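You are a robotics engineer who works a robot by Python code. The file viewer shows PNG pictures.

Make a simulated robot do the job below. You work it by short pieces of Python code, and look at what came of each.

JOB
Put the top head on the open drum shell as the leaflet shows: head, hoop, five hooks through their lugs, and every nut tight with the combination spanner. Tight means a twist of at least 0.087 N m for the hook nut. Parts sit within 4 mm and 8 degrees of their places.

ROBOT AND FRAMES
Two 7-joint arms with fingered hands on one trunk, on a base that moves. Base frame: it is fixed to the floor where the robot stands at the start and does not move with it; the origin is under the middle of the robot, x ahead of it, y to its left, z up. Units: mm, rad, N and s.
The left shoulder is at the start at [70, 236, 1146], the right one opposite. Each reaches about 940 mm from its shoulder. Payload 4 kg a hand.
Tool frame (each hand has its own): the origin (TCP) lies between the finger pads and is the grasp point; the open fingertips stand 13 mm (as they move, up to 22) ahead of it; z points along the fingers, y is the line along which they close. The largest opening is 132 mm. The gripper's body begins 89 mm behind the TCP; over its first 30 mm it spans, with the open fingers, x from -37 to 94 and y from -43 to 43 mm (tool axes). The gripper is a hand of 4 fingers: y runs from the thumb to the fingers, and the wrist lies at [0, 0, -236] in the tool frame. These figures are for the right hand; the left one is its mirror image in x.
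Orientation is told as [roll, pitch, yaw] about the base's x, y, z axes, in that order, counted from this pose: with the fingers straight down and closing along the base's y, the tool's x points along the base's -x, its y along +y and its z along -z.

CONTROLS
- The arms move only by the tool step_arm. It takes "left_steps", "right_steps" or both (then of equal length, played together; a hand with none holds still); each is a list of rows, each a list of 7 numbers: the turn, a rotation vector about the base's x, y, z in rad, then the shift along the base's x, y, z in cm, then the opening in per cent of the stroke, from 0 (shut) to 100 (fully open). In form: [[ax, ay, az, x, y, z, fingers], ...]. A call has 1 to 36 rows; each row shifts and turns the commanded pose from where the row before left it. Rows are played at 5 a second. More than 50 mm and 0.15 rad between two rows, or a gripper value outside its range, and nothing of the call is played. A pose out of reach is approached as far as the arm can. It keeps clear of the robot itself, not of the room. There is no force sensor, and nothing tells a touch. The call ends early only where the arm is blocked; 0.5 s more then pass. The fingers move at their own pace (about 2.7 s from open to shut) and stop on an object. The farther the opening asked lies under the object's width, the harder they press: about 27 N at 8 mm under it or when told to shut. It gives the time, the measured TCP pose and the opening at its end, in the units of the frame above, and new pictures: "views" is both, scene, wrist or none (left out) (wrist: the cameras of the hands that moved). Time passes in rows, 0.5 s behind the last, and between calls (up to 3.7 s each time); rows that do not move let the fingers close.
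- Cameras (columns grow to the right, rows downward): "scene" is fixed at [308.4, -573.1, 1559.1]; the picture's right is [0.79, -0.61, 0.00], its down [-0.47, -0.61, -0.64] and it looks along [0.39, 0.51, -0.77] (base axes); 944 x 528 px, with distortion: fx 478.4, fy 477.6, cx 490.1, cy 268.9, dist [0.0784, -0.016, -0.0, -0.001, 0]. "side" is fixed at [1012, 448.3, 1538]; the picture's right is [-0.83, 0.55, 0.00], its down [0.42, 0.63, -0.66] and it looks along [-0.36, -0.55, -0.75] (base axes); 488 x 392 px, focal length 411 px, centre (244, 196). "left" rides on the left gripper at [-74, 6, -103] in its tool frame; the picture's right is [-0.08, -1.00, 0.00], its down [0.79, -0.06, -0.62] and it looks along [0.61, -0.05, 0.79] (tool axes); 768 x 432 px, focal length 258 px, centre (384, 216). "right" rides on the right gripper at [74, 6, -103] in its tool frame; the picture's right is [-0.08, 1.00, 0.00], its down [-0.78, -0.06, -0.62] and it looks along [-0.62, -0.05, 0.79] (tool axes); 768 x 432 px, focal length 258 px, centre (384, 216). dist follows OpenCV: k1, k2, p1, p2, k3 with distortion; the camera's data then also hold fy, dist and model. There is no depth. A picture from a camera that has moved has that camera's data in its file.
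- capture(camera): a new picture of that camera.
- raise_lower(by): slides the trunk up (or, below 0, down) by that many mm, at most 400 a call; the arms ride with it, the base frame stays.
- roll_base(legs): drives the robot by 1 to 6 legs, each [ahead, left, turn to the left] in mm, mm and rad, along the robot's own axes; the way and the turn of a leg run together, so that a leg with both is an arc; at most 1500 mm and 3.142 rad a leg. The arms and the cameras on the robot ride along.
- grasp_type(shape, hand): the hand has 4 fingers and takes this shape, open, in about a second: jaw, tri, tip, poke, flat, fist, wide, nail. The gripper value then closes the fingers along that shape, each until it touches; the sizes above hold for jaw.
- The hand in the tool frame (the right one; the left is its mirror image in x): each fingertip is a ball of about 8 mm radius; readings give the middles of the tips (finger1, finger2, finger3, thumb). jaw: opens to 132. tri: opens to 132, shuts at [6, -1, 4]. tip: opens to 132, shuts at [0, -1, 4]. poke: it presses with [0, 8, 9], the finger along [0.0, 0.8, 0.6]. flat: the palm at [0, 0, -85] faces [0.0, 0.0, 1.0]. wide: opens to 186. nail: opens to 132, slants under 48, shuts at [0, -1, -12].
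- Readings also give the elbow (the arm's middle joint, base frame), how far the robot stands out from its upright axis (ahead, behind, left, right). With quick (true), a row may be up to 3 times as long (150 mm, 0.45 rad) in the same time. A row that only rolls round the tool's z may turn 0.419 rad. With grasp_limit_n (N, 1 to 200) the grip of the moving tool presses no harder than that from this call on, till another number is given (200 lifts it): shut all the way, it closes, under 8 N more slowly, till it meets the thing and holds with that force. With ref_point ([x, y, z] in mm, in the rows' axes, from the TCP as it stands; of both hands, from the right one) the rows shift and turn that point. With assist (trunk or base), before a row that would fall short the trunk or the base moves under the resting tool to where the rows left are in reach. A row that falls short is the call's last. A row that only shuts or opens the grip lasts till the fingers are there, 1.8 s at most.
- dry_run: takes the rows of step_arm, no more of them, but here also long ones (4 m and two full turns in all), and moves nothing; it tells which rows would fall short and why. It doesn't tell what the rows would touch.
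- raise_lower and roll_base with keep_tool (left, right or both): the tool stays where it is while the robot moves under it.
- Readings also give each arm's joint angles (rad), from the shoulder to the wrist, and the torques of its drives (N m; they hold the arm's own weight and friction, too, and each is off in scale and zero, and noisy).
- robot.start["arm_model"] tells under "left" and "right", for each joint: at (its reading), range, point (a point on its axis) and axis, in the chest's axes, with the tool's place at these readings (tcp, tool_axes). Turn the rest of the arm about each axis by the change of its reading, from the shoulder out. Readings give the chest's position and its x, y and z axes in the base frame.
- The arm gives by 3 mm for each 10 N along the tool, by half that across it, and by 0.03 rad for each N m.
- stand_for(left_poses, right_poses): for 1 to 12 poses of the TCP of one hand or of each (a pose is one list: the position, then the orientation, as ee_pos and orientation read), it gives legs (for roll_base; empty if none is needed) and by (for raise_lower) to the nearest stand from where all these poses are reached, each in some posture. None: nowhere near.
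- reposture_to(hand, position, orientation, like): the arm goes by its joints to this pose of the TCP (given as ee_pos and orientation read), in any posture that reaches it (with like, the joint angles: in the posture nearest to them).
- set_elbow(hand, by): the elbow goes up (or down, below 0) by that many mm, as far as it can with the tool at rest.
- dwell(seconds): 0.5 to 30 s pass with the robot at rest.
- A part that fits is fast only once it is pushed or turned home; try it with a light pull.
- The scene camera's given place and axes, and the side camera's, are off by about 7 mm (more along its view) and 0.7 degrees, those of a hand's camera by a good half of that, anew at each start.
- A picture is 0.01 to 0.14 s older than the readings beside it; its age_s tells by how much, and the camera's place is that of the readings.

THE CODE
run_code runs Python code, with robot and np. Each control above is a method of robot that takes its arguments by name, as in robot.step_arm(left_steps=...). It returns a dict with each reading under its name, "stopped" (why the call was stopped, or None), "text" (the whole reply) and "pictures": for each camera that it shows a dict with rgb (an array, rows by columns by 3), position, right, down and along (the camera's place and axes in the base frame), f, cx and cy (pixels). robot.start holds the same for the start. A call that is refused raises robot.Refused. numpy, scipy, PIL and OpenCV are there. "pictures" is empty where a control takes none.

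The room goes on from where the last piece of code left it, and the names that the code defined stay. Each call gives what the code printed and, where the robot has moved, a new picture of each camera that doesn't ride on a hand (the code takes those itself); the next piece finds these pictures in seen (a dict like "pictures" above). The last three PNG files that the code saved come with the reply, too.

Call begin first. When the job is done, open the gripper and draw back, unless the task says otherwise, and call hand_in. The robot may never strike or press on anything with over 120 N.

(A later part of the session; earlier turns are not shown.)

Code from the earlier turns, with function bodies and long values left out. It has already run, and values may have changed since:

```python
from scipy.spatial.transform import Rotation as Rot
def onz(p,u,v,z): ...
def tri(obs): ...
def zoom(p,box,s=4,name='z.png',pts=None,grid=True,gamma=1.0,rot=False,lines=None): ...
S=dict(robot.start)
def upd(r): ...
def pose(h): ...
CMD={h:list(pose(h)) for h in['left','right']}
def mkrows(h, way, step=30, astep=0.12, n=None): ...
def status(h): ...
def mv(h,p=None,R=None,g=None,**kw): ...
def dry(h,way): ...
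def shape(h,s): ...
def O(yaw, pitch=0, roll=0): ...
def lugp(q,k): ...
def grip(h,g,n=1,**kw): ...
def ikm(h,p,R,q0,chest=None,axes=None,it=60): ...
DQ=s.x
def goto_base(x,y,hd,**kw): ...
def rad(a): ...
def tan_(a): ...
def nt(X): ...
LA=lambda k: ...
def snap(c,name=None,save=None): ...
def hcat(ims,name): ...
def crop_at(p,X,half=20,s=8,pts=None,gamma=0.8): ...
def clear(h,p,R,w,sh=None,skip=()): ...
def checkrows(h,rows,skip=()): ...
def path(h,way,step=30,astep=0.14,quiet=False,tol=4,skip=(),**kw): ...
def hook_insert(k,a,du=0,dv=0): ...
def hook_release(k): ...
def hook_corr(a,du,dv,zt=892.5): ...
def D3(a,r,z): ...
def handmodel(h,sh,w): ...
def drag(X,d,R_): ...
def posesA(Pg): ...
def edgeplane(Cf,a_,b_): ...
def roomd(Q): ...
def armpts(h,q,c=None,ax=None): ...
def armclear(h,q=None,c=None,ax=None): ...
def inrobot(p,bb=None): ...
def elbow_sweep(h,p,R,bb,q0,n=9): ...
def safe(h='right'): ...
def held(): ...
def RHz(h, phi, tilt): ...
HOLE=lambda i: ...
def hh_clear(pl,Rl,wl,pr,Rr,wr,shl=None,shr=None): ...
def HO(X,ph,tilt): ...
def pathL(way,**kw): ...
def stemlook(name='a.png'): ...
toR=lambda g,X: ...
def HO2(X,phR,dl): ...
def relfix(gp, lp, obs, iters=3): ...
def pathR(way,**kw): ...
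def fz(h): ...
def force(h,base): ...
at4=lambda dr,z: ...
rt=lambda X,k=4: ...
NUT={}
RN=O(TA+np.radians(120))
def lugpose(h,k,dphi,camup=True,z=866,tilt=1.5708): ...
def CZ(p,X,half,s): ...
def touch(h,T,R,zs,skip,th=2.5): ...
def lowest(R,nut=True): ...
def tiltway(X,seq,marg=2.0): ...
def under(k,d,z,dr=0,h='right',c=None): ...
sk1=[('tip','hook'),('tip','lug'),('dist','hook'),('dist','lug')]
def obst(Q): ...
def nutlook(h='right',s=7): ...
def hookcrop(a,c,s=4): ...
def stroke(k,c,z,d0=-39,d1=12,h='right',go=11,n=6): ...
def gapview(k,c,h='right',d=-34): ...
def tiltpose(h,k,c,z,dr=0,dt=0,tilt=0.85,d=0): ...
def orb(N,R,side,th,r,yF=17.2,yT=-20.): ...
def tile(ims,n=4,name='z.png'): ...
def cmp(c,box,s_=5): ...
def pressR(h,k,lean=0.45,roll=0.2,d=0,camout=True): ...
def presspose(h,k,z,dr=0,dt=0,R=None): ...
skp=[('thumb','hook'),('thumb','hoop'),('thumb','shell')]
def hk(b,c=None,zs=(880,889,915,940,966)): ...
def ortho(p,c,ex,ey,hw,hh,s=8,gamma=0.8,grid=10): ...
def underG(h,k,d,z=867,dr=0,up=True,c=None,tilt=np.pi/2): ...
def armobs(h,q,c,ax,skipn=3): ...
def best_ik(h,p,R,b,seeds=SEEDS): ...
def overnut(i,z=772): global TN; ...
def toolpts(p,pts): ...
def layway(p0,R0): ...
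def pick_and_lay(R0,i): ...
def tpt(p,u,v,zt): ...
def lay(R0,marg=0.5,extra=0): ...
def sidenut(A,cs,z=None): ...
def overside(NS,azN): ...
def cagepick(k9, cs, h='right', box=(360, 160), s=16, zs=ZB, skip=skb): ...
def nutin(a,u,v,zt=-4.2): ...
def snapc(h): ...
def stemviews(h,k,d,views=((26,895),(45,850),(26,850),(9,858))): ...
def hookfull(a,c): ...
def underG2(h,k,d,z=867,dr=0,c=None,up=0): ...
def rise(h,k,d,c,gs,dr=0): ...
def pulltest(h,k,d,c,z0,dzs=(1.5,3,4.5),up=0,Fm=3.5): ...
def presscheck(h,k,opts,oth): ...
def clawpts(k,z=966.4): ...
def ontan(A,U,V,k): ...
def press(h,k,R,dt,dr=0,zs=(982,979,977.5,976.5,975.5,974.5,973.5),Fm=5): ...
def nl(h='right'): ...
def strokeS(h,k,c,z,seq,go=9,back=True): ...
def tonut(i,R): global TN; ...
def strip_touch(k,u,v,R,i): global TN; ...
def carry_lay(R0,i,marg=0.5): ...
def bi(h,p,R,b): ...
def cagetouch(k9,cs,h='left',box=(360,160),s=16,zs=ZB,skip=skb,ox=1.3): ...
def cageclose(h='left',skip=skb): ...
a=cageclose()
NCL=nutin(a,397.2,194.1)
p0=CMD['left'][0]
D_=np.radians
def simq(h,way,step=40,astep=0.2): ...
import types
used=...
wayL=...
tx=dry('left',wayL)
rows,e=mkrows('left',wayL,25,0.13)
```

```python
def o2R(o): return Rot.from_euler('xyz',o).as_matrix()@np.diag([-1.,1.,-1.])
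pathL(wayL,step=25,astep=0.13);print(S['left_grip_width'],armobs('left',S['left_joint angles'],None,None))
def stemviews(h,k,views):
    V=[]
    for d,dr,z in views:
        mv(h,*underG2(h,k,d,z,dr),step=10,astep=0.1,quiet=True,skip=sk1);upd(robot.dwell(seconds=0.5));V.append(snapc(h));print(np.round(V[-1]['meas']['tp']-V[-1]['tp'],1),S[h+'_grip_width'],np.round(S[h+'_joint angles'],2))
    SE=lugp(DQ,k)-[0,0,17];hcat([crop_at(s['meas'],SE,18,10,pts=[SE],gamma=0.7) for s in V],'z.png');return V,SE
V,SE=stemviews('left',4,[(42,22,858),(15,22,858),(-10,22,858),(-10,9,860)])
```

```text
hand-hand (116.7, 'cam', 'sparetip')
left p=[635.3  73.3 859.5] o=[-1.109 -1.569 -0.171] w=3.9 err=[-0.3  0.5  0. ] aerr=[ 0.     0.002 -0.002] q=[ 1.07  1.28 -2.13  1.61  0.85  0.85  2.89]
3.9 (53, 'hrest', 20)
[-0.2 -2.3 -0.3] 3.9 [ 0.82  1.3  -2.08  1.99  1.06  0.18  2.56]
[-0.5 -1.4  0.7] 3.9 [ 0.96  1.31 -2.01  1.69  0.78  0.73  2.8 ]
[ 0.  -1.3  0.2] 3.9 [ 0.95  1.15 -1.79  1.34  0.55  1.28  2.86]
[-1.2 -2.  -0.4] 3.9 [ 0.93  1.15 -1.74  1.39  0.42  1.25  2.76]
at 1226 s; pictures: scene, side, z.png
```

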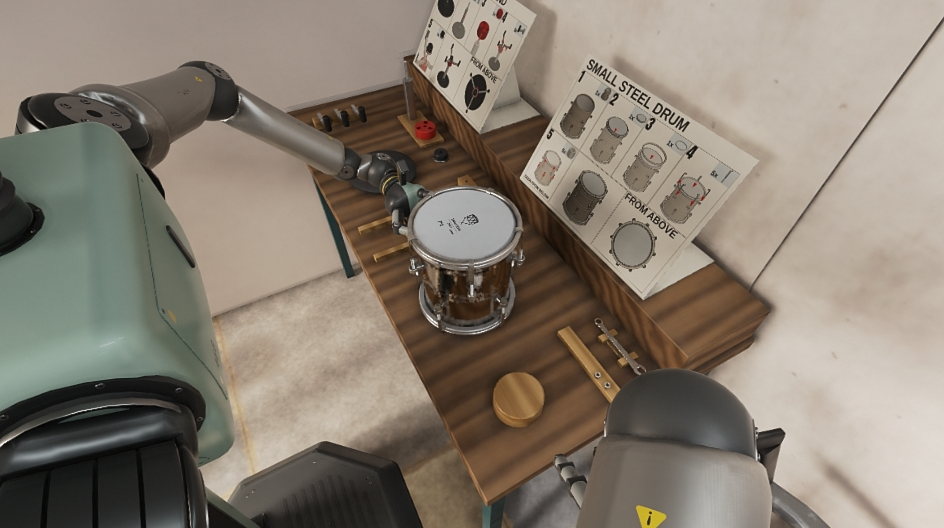

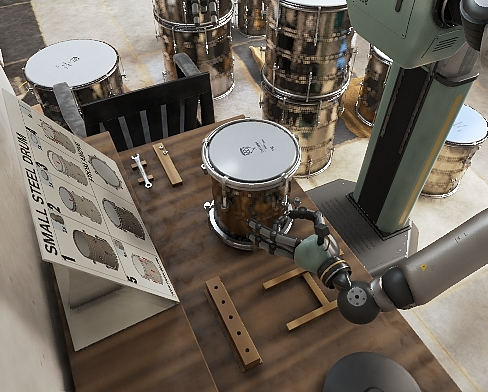

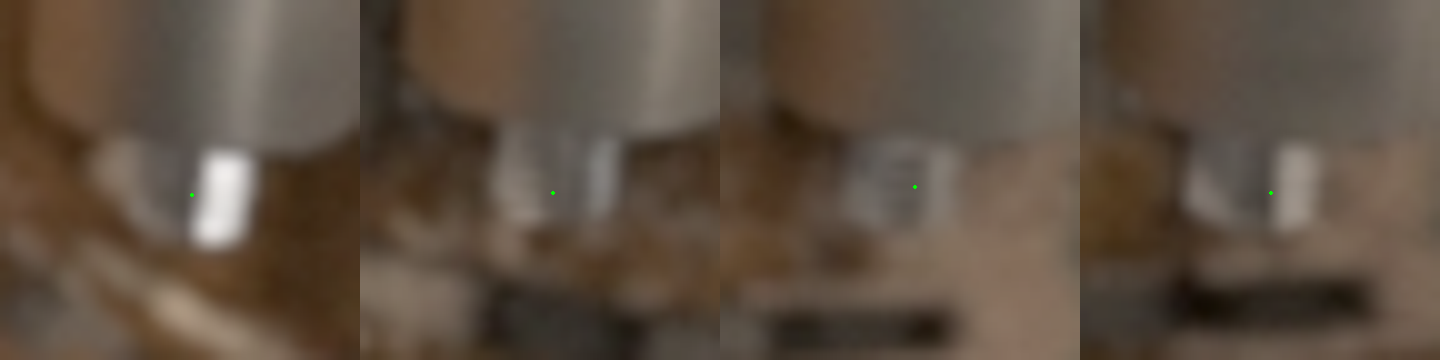

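```python
def stemfit(V,SE,uv,k):
    obs=[CZ(v['meas'],SE,18,10)(*c) for v,c in zip(V,uv) if c is not None]
    X,e=tri(obs);print('meas',np.round(X,1),e,np.round(X-lugp(DQ,k),1))
    oc=[(v,o[1],o[2]) for v,o in zip([v for v,c in zip(V,uv) if c is not None],obs)];Xc,e=tri(oc);print('cmd',np.round(Xc,1),e,np.round(Xc-lugp(DQ,k),1))
    print([np.round(onz(*o,Xc[2])-lugp(DQ,k),1)[:2] for o in oc]);return X,Xc
Xm,Xc=stemfit(V,SE,[(186,228),(193,207),(178,210),(170,208)],4)
c4=Xc.copy()
def rise(h,k,d,c,gs,dr=0,up=0):
    ims=[];base=None
    for g_ in gs:
        mv(h,*underG2(h,k,d,c[2]-4-g_,dr,c,up),step=3,quiet=True,skip=sk1,tol=1);a=snap(h)
        if base is None:base=fz(h)[1]
        print(g_,np.round(a['tp']-CMD[h][0],1),S[h+'_grip_width'],force(h,base))
        ims.append(zoom(a,(360,160,404,215),7,None,gamma=0.7) if h=='right' else zoom(a,(374,160,420,215),7,None,gamma=0.7))
    hcat(ims,'z.png');return a
a=rise('left',4,-10,c4,(7,4,2.5))
```

```text
meas [643.7  42.1 871.6] [array([ 0.8, -1.1]), array([-0.8,  0.6]), array([ 0.1, -0.1]), array([0.4, 0.7])] [  0.5  -0.8 -18.5]
cmd [644.1  44.  871.6] [array([ 1.1, -1. ]), array([-1.2, -0.3]), array([-0.8, -0.1]), array([1.7, 1.5])] [  1.    1.2 -18.5]
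[array([0.5, 2.4]), array([0.4, 1.2]), array([0.6, 1.2]), array([ 1.6, -0.2])]
7 [-1.1 -1.5 -0.9] 3.8 [-0. -0. -0.]
4 [ 0.1 -2.3 -0.1] 3.8 [ 2.4 -1.7 -1.8]
2.5 [ 0.7 -0.7  0.6] 3.8 [ 1.3 -0.9 -0.1]
at 1228 s; pictures: scene, side, z.png
```

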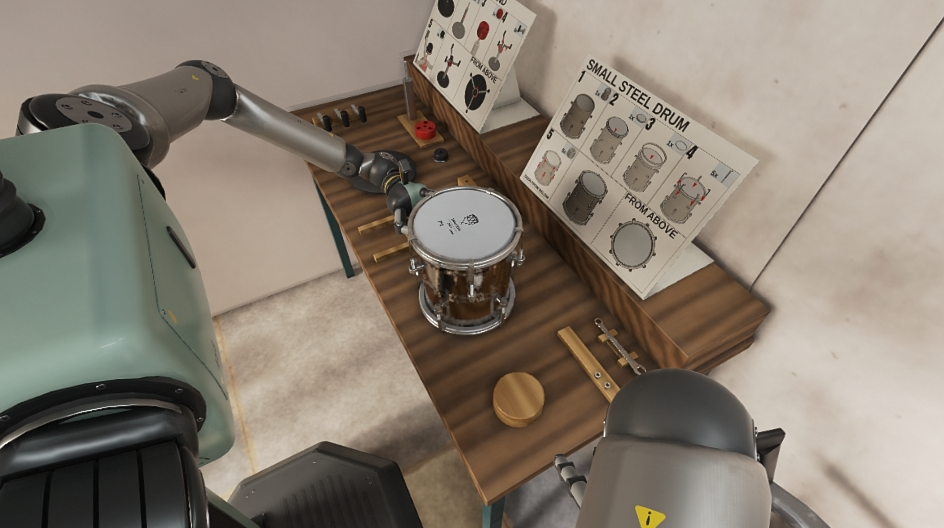

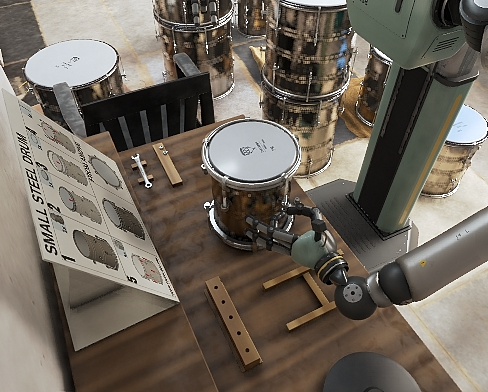

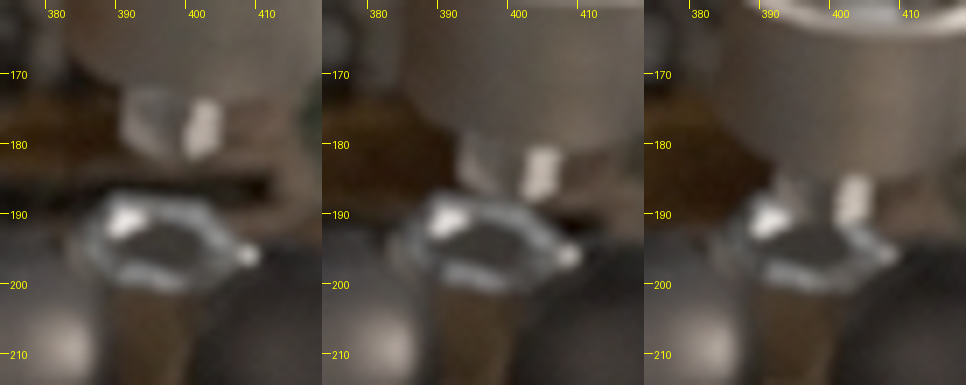

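```python
c4=c4-1.1*CMD['left'][1][:,1]
ims=[];W=[]
for d in(-10,40,15,-10):
    mv('left',*underG2('left',4,d,c4[2]-4-4,0,c4),step=3,astep=0.1,quiet=True,skip=sk1,tol=1);upd(robot.dwell(seconds=0.5));W.append(snapc('left'));print(d,np.round(W[-1]['meas']['tp']-W[-1]['tp'],1));ims.append(zoom(W[-1],(380,170,416,206),10,None,gamma=0.7))
hcat(ims,'z.png')
```

```text
-10 [ 0.2 -1.  -0.6]
40 [-0.6 -2.   0.3]
15 [-0.  -0.   0.5]
-10 [ 0.5 -0.8 -0.2]
at 1236 s; pictures: scene, side, z.png
```

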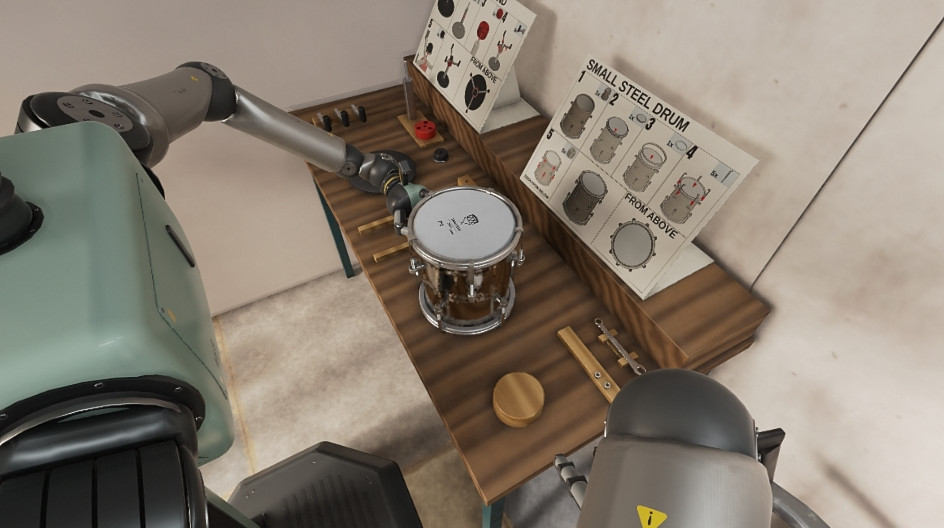

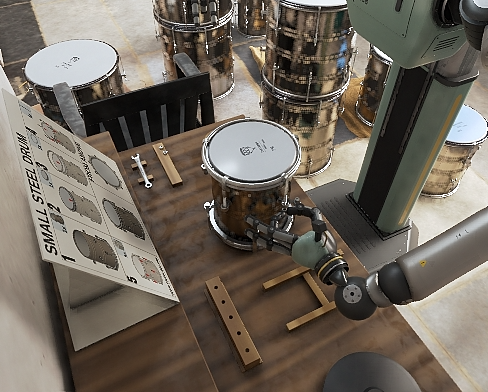

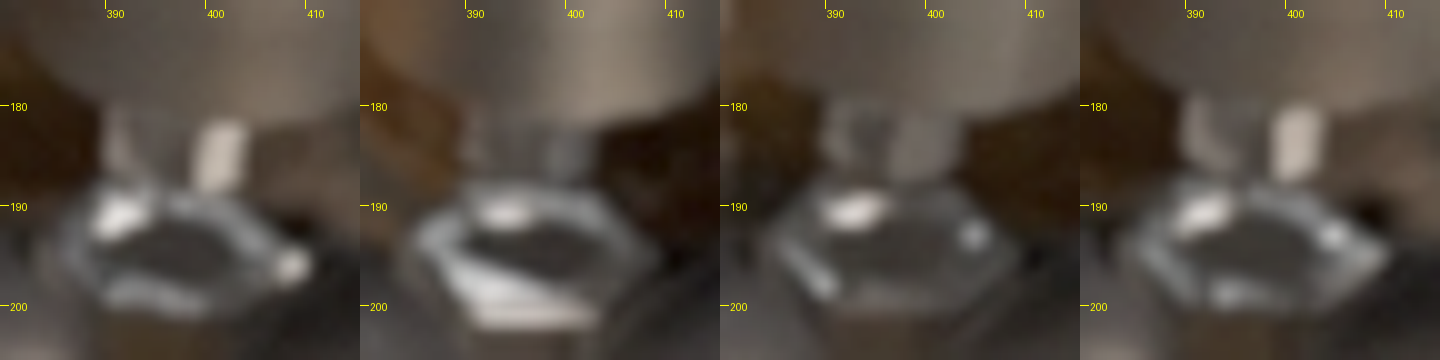

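```python
h0=hookcrop(W[-1]['meas'],c4)
a=rise('left',4,-11,c4,(1.5,0,-1.2,-2.5));hcat([h0,hookcrop(a,c4)],'y.png')
```

```text
1.5 [-0.2 -1.2 -0. ] 3.5 [-0. -0. -0.]
0 [-1.3 -0.6 -0.3] 3.5 [ 0.1  0.5 -0.1]
-1.2 [-0.2 -1.1  0.4] 3.5 [ 0.9 -0.3 -0.3]
-2.5 [ 0.1 -0.8  0.3] 3.5 [-0.3  0.4  0.8]
at 1239 s; pictures: scene, side, z.png, y.png
```

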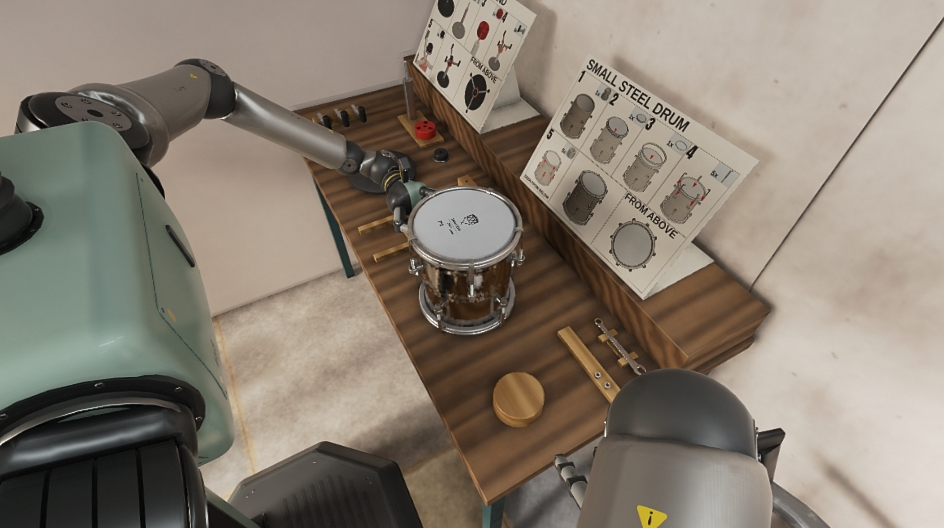

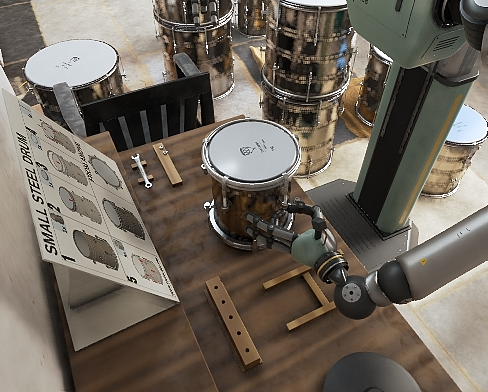

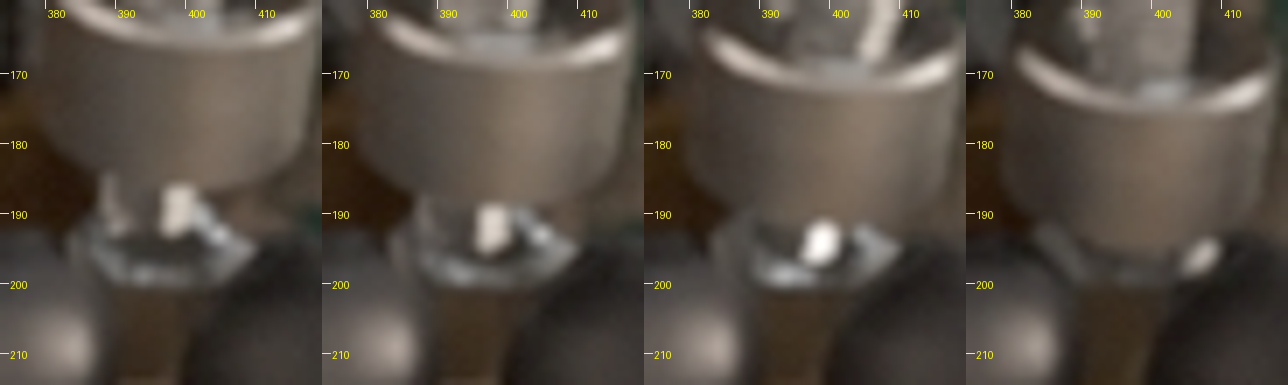

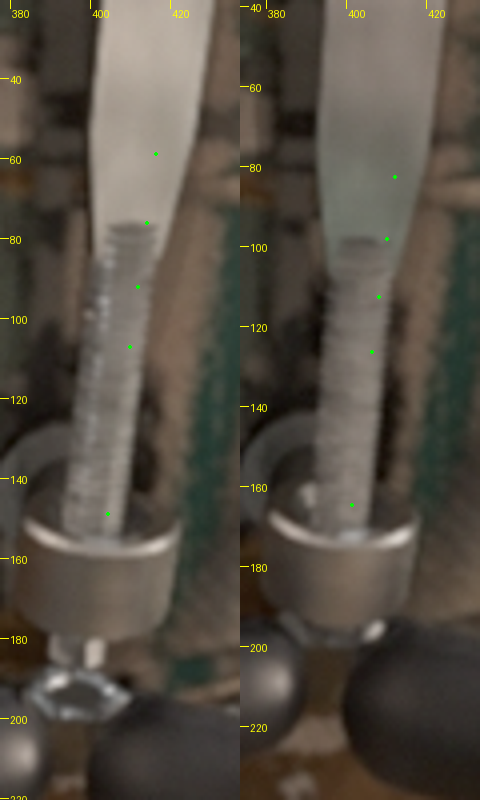

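```python
zN=c4[2]-4+2.5
SEQ4=[(-11,0),(-3,0),(5,0),(13,0),(21,0),(29,0),(35,0),(41,0)]
path('left',[underG2('left',4,d,zN,0,c4) for d,up in SEQ4[1:]],step=3,astep=0.07,quiet=True,skip=sk1,tol=1);a=snap('left');h0=hookcrop(a,c4)
def pulltest(h,k,d,c,z0,dzs=(1.5,3,4.5),up=0,Fm=3.5):
    ims=[];base=None
    for dz in (0.3,)+tuple(dzs):
        mv(h,*underG2(h,k,d,z0-dz,0,c,up),step=2,quiet=True,skip=sk1,tol=1);a=snap(h)
        if base is None:base=fz(h)[1]
        F=force(h,base);print(dz,np.round(a['tp']-CMD[h][0],1),S[h+'_grip_width'],F)
        ims.append(zoom(a,(360,160,408,215) if h=='right' else (372,160,420,215),7,None,gamma=0.7))
        if F[2]>Fm:break
    hcat(ims,'z.png');return a
a=pulltest('left',4,41,c4,zN,(1.5,2.7,3.7),0,3);hcat([h0,hookcrop(a,c4)],'y.png')
```

```text
0.3 [-0.5 -1.3  1.1] 3.5 [-0. -0. -0.]
1.5 [-0.1 -0.9  0.2] 3.5 [ 0.2 -1.   0.7]
2.7 [ 0.9 -2.3  0.4] 3.4 [ 1.7 -1.1  0.6]
3.7 [ 0.7 -2.2  0.4] 3.4 [ 0.8 -0.1  1.6]
at 1245 s; pictures: scene, side, z.png, y.png
```

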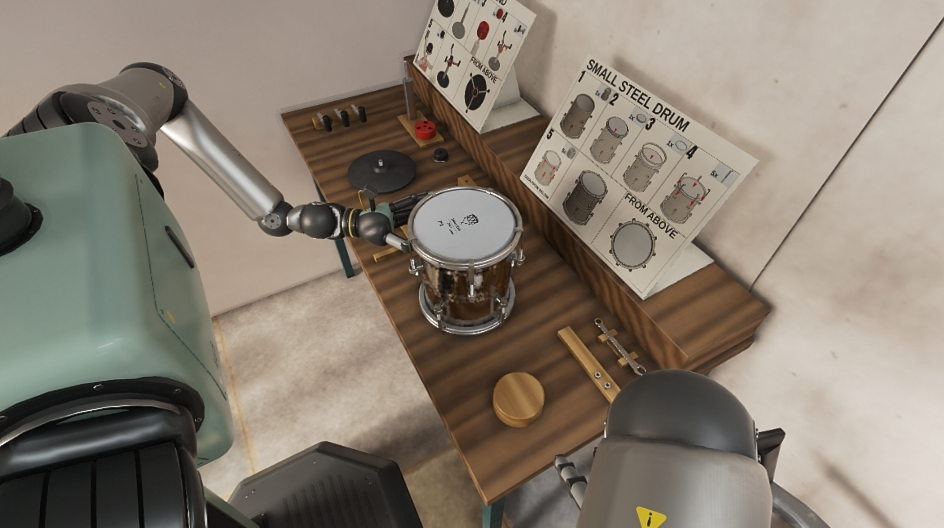

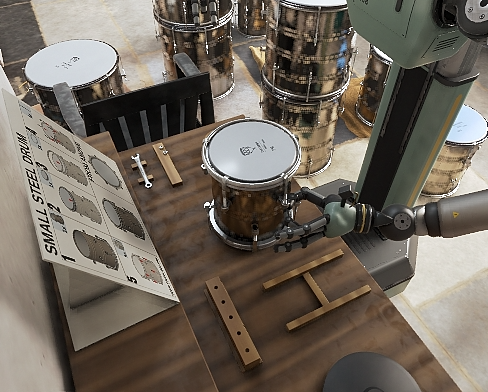

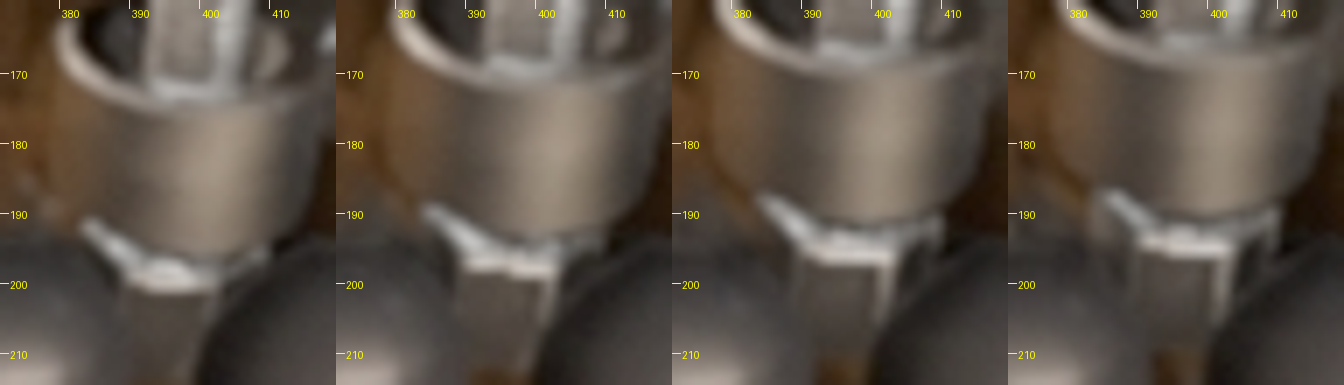

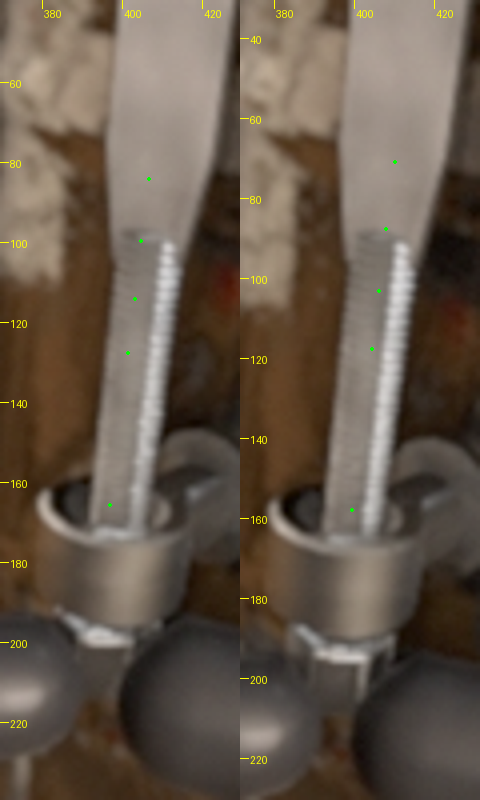

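```python
grip('left',8,2);mv('left',*underG2('left',4,41,zN-0.5,0,c4),step=2,quiet=True,skip=sk1,tol=1);grip('left',0,2,grasp_limit_n=5);im0=zoom(snap('left'),(372,160,420,215),7,None,gamma=0.7)
shape('right','tip');grip('right',24,3,grasp_limit_n=200)
presscheck('right',4,[(0,False,.75),(-15,False,.75),(10,False,.75)],[pose('left'),underG2('left',4,-11,zN,0,c4)])
RP4=pressR('right',4,lean=0.75,roll=0.1,d=-8,camout=False)
way=[(np.array([560,-400,1040.]),O(D_(30))),(np.array([620,-150,1050.]),O(D_(85))),presspose('right',4,1040,dr=-30,R=RP4),presspose('right',4,990,R=RP4)]
print(dry('right',way)[:100],simq('right',way))
pathR(way,step=35,skip=skp)
upd(robot.dwell(seconds=0.5));a=snap('right',save='r.png');print(np.round(a['tp']-CMD['right'][0],1),a['tips'][3])
hcat([crop_at(a,clawpts(4)[2]+[0,0,8],45,9,gamma=0.7,pts=clawpts(4)),im0],'z.png')
```

```text
0 False 0.75 [ 1.9   0.03 -2.02  1.45 -0.35  0.65 -0.03] 0.43 2 (72.0, 'cam', 'fintip') (8.7, 'fintip', 'hoop')
-15 False 0.75 [ 1.93  0.07 -2.02  1.62 -0.33  0.36  0.22] 0.47 2 (60.2, 'cam', 'fintip') (15.5, 'fintip', 'hoop')
10 False 0.75 [ 1.88 -0.04 -2.04  1.31 -0.38  0.85 -0.19] 0.37 2 (80.3, 'cam', 'fintip') (6.7, 'fintip', 'hoop')
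every row is in reach
right fingertips at the last pose, as now bent (base frame): [[522.0, 4.0, 992 ((0.04, 5, 0), (68, 'shell', 24), array([ 1.85,  0.09, -1.88,  1.54, -0.5 ,  0.48,  0.02]))
hand-hand (70.8, 'cam', 'fintip')
right p=[617.9  30.3 994.9] o=[ 0.1   -0.751  1.548] w=31.9 err=[-1.2 -1.1  0.4] aerr=[ 0.001 -0.    -0.002] q=[ 1.87  0.1  -1.89  1.57 -0.48  0.47  0.04]
[-0.5 -0.8  0.2] [  0.1 -25.3   3.8]
at 1259 s; pictures: scene, side, r.png, z.png
```

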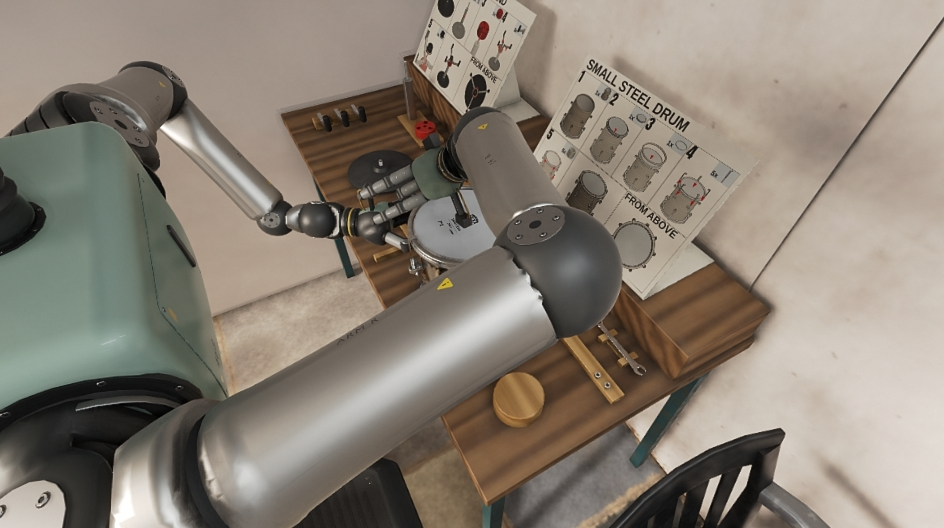

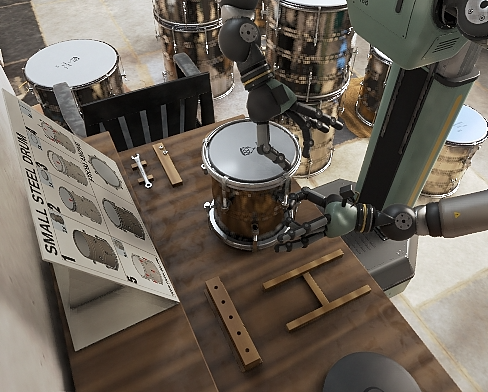

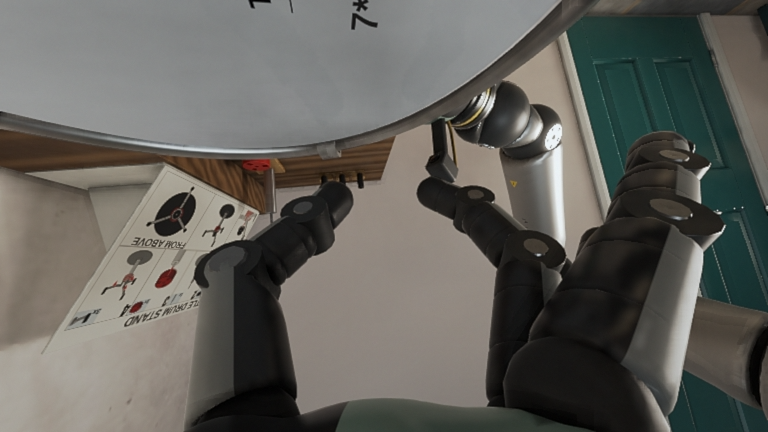

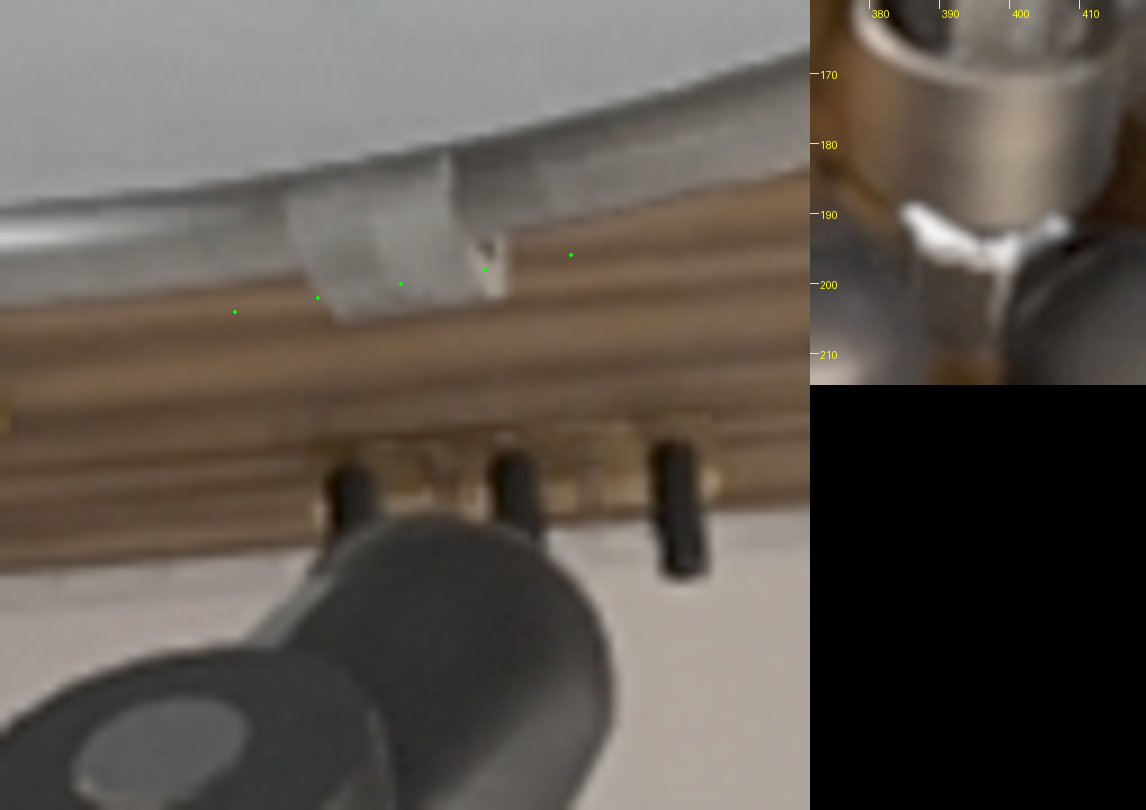

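```python
A=CZ(a,clawpts(4)[2]+[0,0,8],45,9);cl=ontan(A,415,311,4);bl=ontan(A,440,688,4);dt4=cl[0]-bl[0];print(cl,bl,dt4)
a,z4=press('right',4,RP4,dt4,0.5,Fm=5.5);b=snap('left');hcat([hookcrop(b,c4),zoom(b,(372,160,420,225),10,None,gamma=0.7)],'y.png')
```

```text
[  0.645 968.149] [  0.057 990.225] 0.5882508535172211
982 [-0. -0. -0.] [ 0.3 -1.4  0.2]
979 [-0.3 -0.6  0.4] [-1.  -0.8  0.2]
977.5 [0.5 0.5 1.2] [-1.  -0.9  0.8]
976.5 [0.8 1.6 2.5] [ 0.3 -0.9  1.4]
975.5 [0.2 0.5 3.8] [-0.6 -1.3  2.5]
974.5 [-0.4  0.2  6.4] [-0.3 -1.1  3.7]
at 1262 s; pictures: scene, side, z.png, y.png
```

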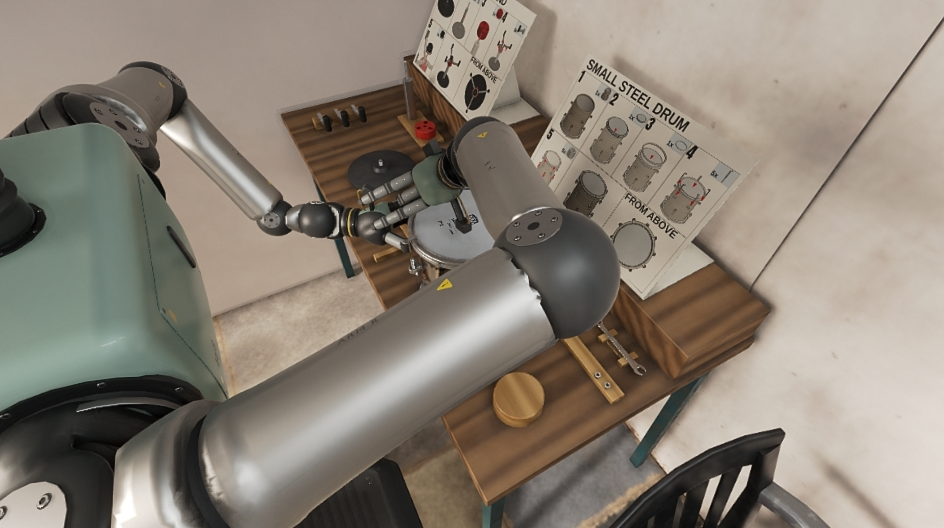

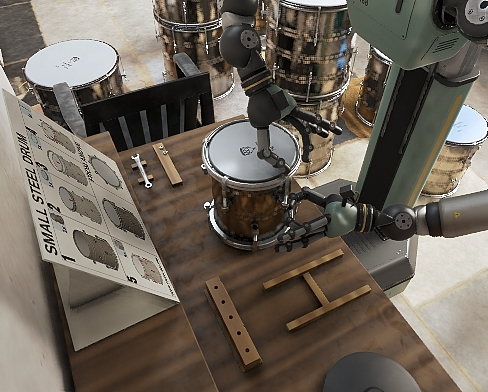

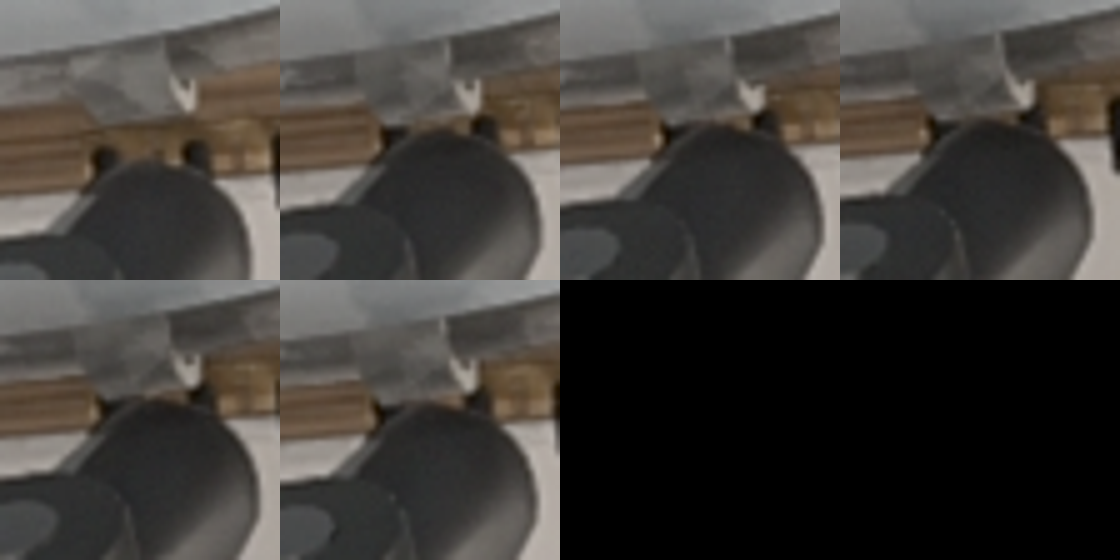

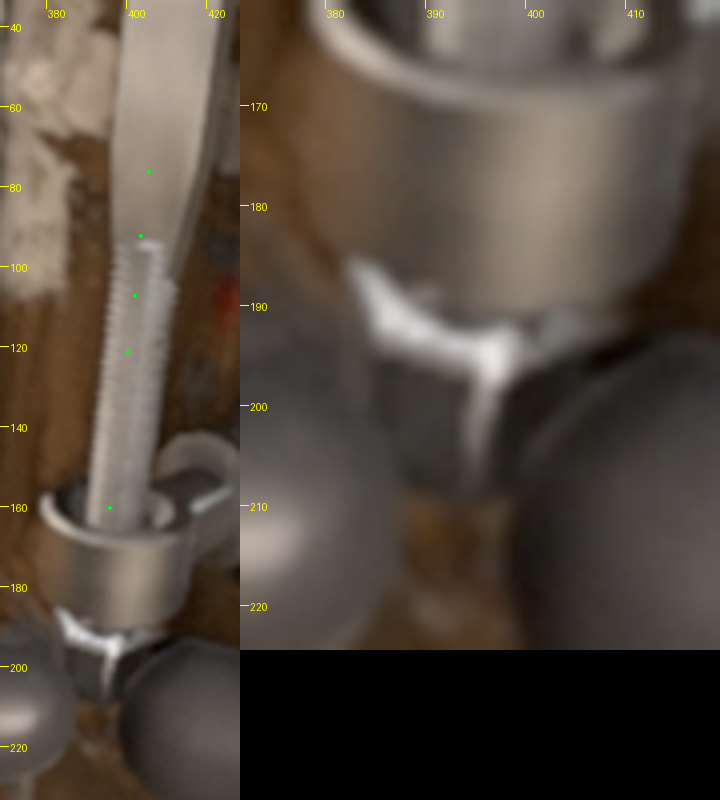

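```python
def clawlook(h,k):return crop_at(snap(h),clawpts(k)[2]+[0,0,4],28,6,gamma=0.7)
def nl(h='right'):return zoom(snap(h),(356,165,408,225) if h=='right' else (370,165,422,225),6,None,gamma=0.7)
grip('left',10,3);ims=[clawlook('right',4),nl('left')]
c4b=c4-1.0*rad(LA(4)+0.3);zS=zN+0.3
path('left',[underG2('left',4,d,zS,0,c4b) for d,up in SEQ4[-2::-1]],step=3,astep=0.149,quiet=True,skip=sk1,tol=0.5);ims.append(nl('left'))
strokeS('left',4,c4b,zS,SEQ4,go=10);ims+=[clawlook('right',4),nl('left')]
strokeS('left',4,c4b,zS,SEQ4,go=10);ims+=[clawlook('right',4),nl('left')]
tile(ims,4)
```

```text
at 1277 s; pictures: scene, side, z.png
```

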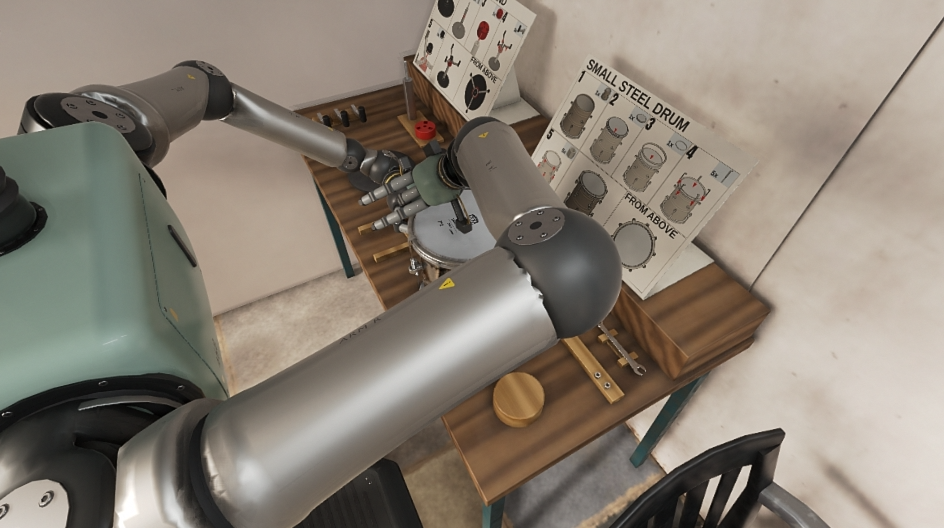

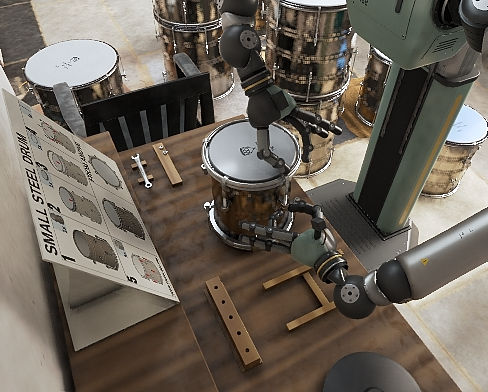

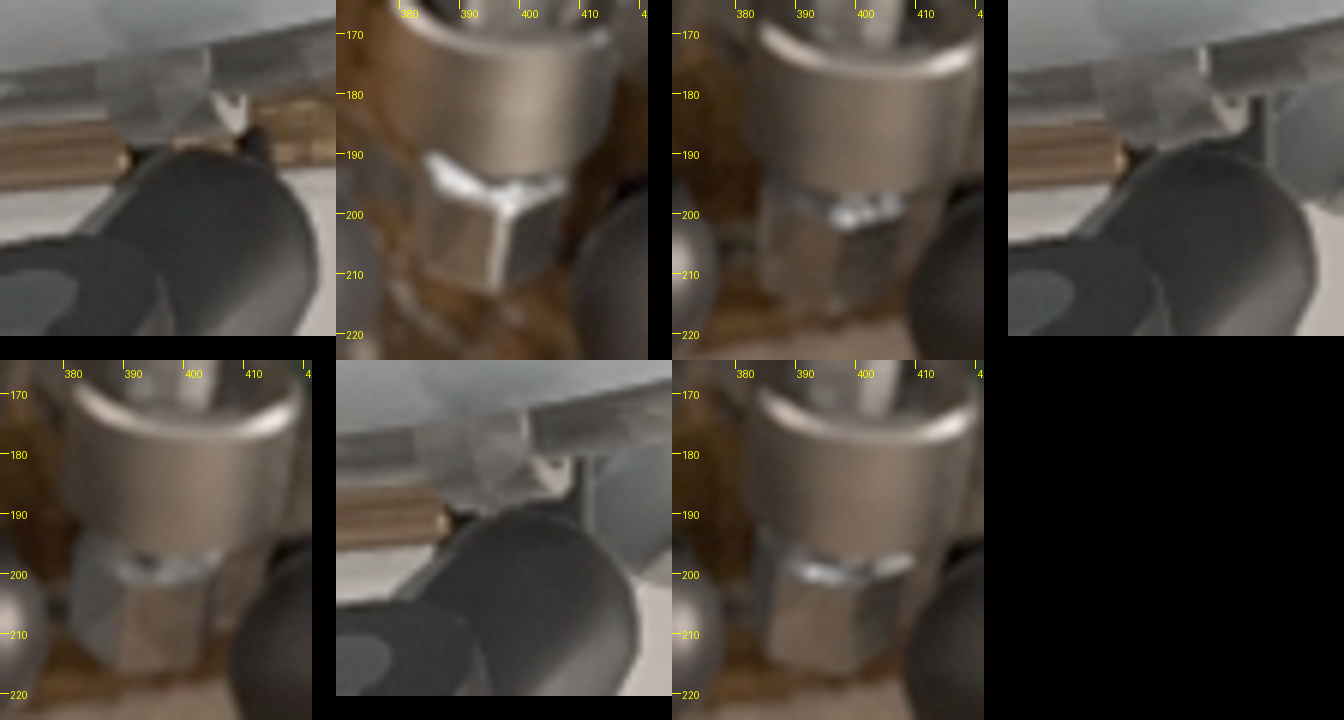

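```python
a=snap('right');c=clawpts(4)[2];dv=c-a['position'];print('view angle to radial',np.degrees(np.arctan2(dv@tan_(LA(4)),dv@rad(LA(4)))))
def clawedges(k,dt=0,psi=0,r=6.3,zc=961.7):
    P=[];C=np.r_[DQ[:2],zc]+98.9*rad(LA(k))+dt*tan_(LA(k));er=rad(LA(k)+psi);et=tan_(LA(k)+psi)
    for s_ in(-4.5,4.5):
        for th in np.radians(np.arange(0,181,20)):P.append(C+s_*et+r*np.cos(th)*er+[0,0,r*np.sin(th)])
    return P
hcat([crop_at(a,c+[0,0,2],20,14,gamma=0.7,pts=clawedges(4,0.5,ps)) for ps in(0,0.3)],'z.png')
b=snap('left');hookcrop(b,c4,5).save('y.png')
```

```text
view angle to radial -17.051316184484975
at 1277 s; pictures: z.png, y.png
```

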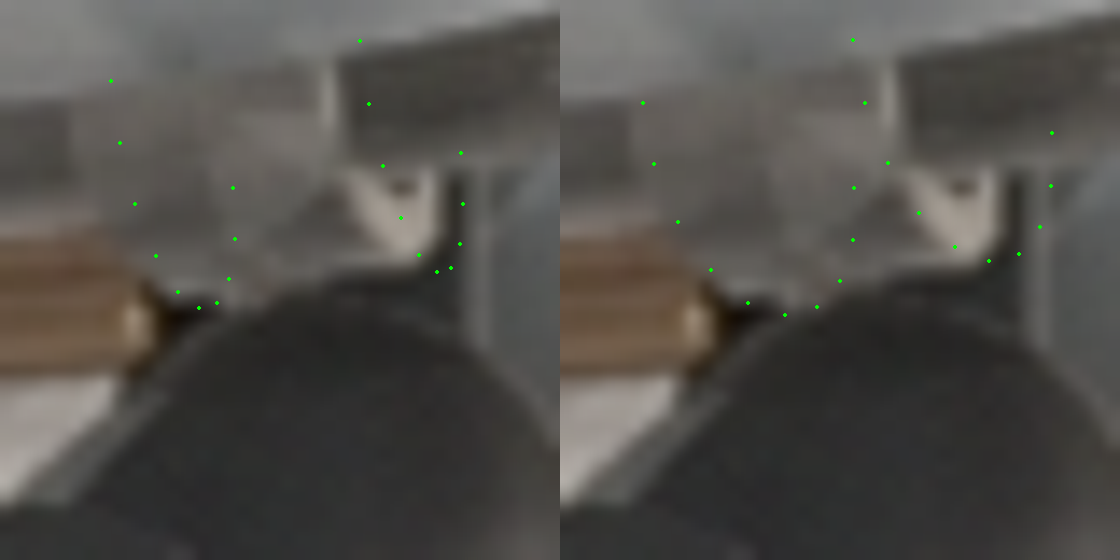

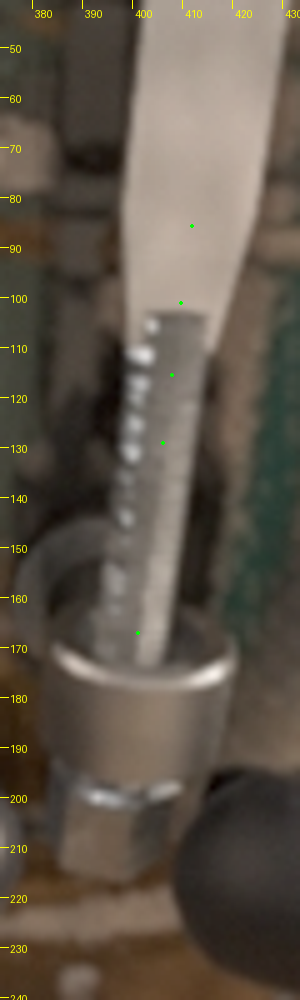

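```python
strokeS('left',4,c4b,zS,SEQ4,go=10);im1=nl('left');strokeS('left',4,c4b,zS,SEQ4,go=10);im2=nl('left')
path('left',[underG2('left',4,-5,zS-4,14,c4b),underG2('left',4,5,850,45,c4b)],step=6,astep=0.1,quiet=True,skip=sk1,tol=0.5);b=snap('left')
path('right',[presspose('right',4,990,dt=dt4,R=RP4),presspose('right',4,1040,dr=-30,R=RP4),(np.array([620,-150,1050.]),O(D_(85))),(np.array([620,-330,1000.]),O(D_(60)))],step=35,quiet=True,skip=skp,tol=0)
hcat([im1,im2,crop_at(b,np.r_[c4[:2],880],30,6,gamma=0.7)],'z.png')
wayB=[(np.array([630,110,880.]),RHz('left',D_(282),1.26)),(np.array([630,125,920.]),RHz('left',D_(272),0.8)),(np.array([630,130,980.]),RHz('left',D_(255),0.4)),(np.array([600,150,1030.]),O(D_(225)))]
pathL(wayB,step=30,astep=0.149)
```

```text
hand-hand (326.4, 'sparetip', 'sparedist')
left p=[ 599.8  149.1 1031.1] o=[-0.004 -0.001 -2.355] w=13.2 err=[-0.2 -0.9  1.1] aerr=[0.002 0.004 0.001] q=[ 2.55  1.03 -2.31  2.09 -1.48  0.47  1.83]
at 1298 s; pictures: scene, side, z.png
```

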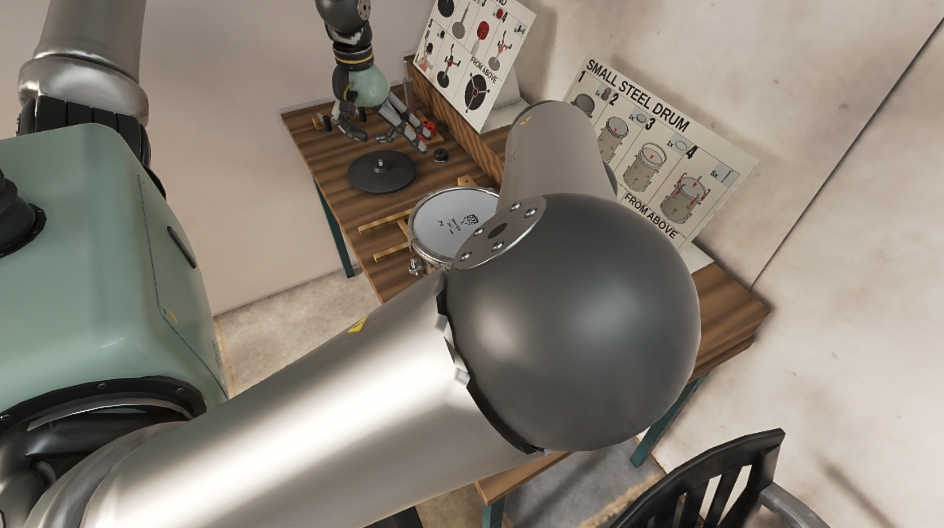

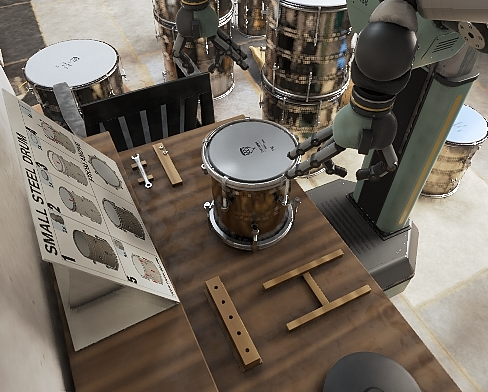

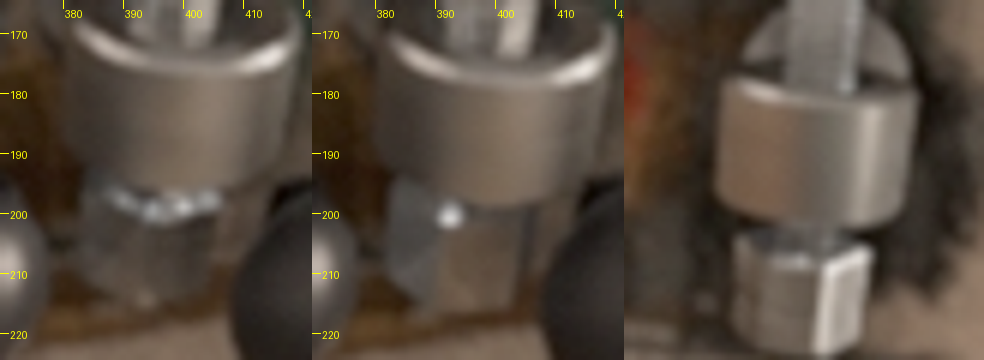

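```python
goto_base(152.3,-117,0.0)
shape('right','nail');grip('right',13,8,grasp_limit_n=5)
path('right',[(np.array([700,-370,900.]),O(D_(100))),(np.r_[NUT[4][:2],805],RN)],step=30,astep=0.149)
k3=tonut(4,RN)
```

```text
base None [149.9, -120.3, 0.003] [[583.0, 233.5, 1029.4], [671.3, -239.8, 999.1]]
right p=[ 734.9 -393.   803.5] o=[0.    0.001 1.956] w=18.4 err=[ 1.4 -2.5 -1.5] aerr=[-0.001 -0.     0.002] q=[ 1.8   0.62 -2.21  1.49 -1.08  0.22 -1.08]
clr (12.4, 'thumbtip', 'nut4', 2)
right p=[ 733.5 -393.1  767.2] o=[0.    0.001 1.956] w=18.4 err=[ 1.2 -2.1 -1.8] aerr=[-0.001 -0.     0.002] q=[ 1.72  0.61 -2.21  1.46 -1.03  0.18 -1.09]
[ 1.5 -1.6 -1.1] [(8.3, 'thumbtip', 'nut3'), (7.5, 'thumbtip', 'nut3')]
at 1310 s; pictures: scene, side, z.png
```

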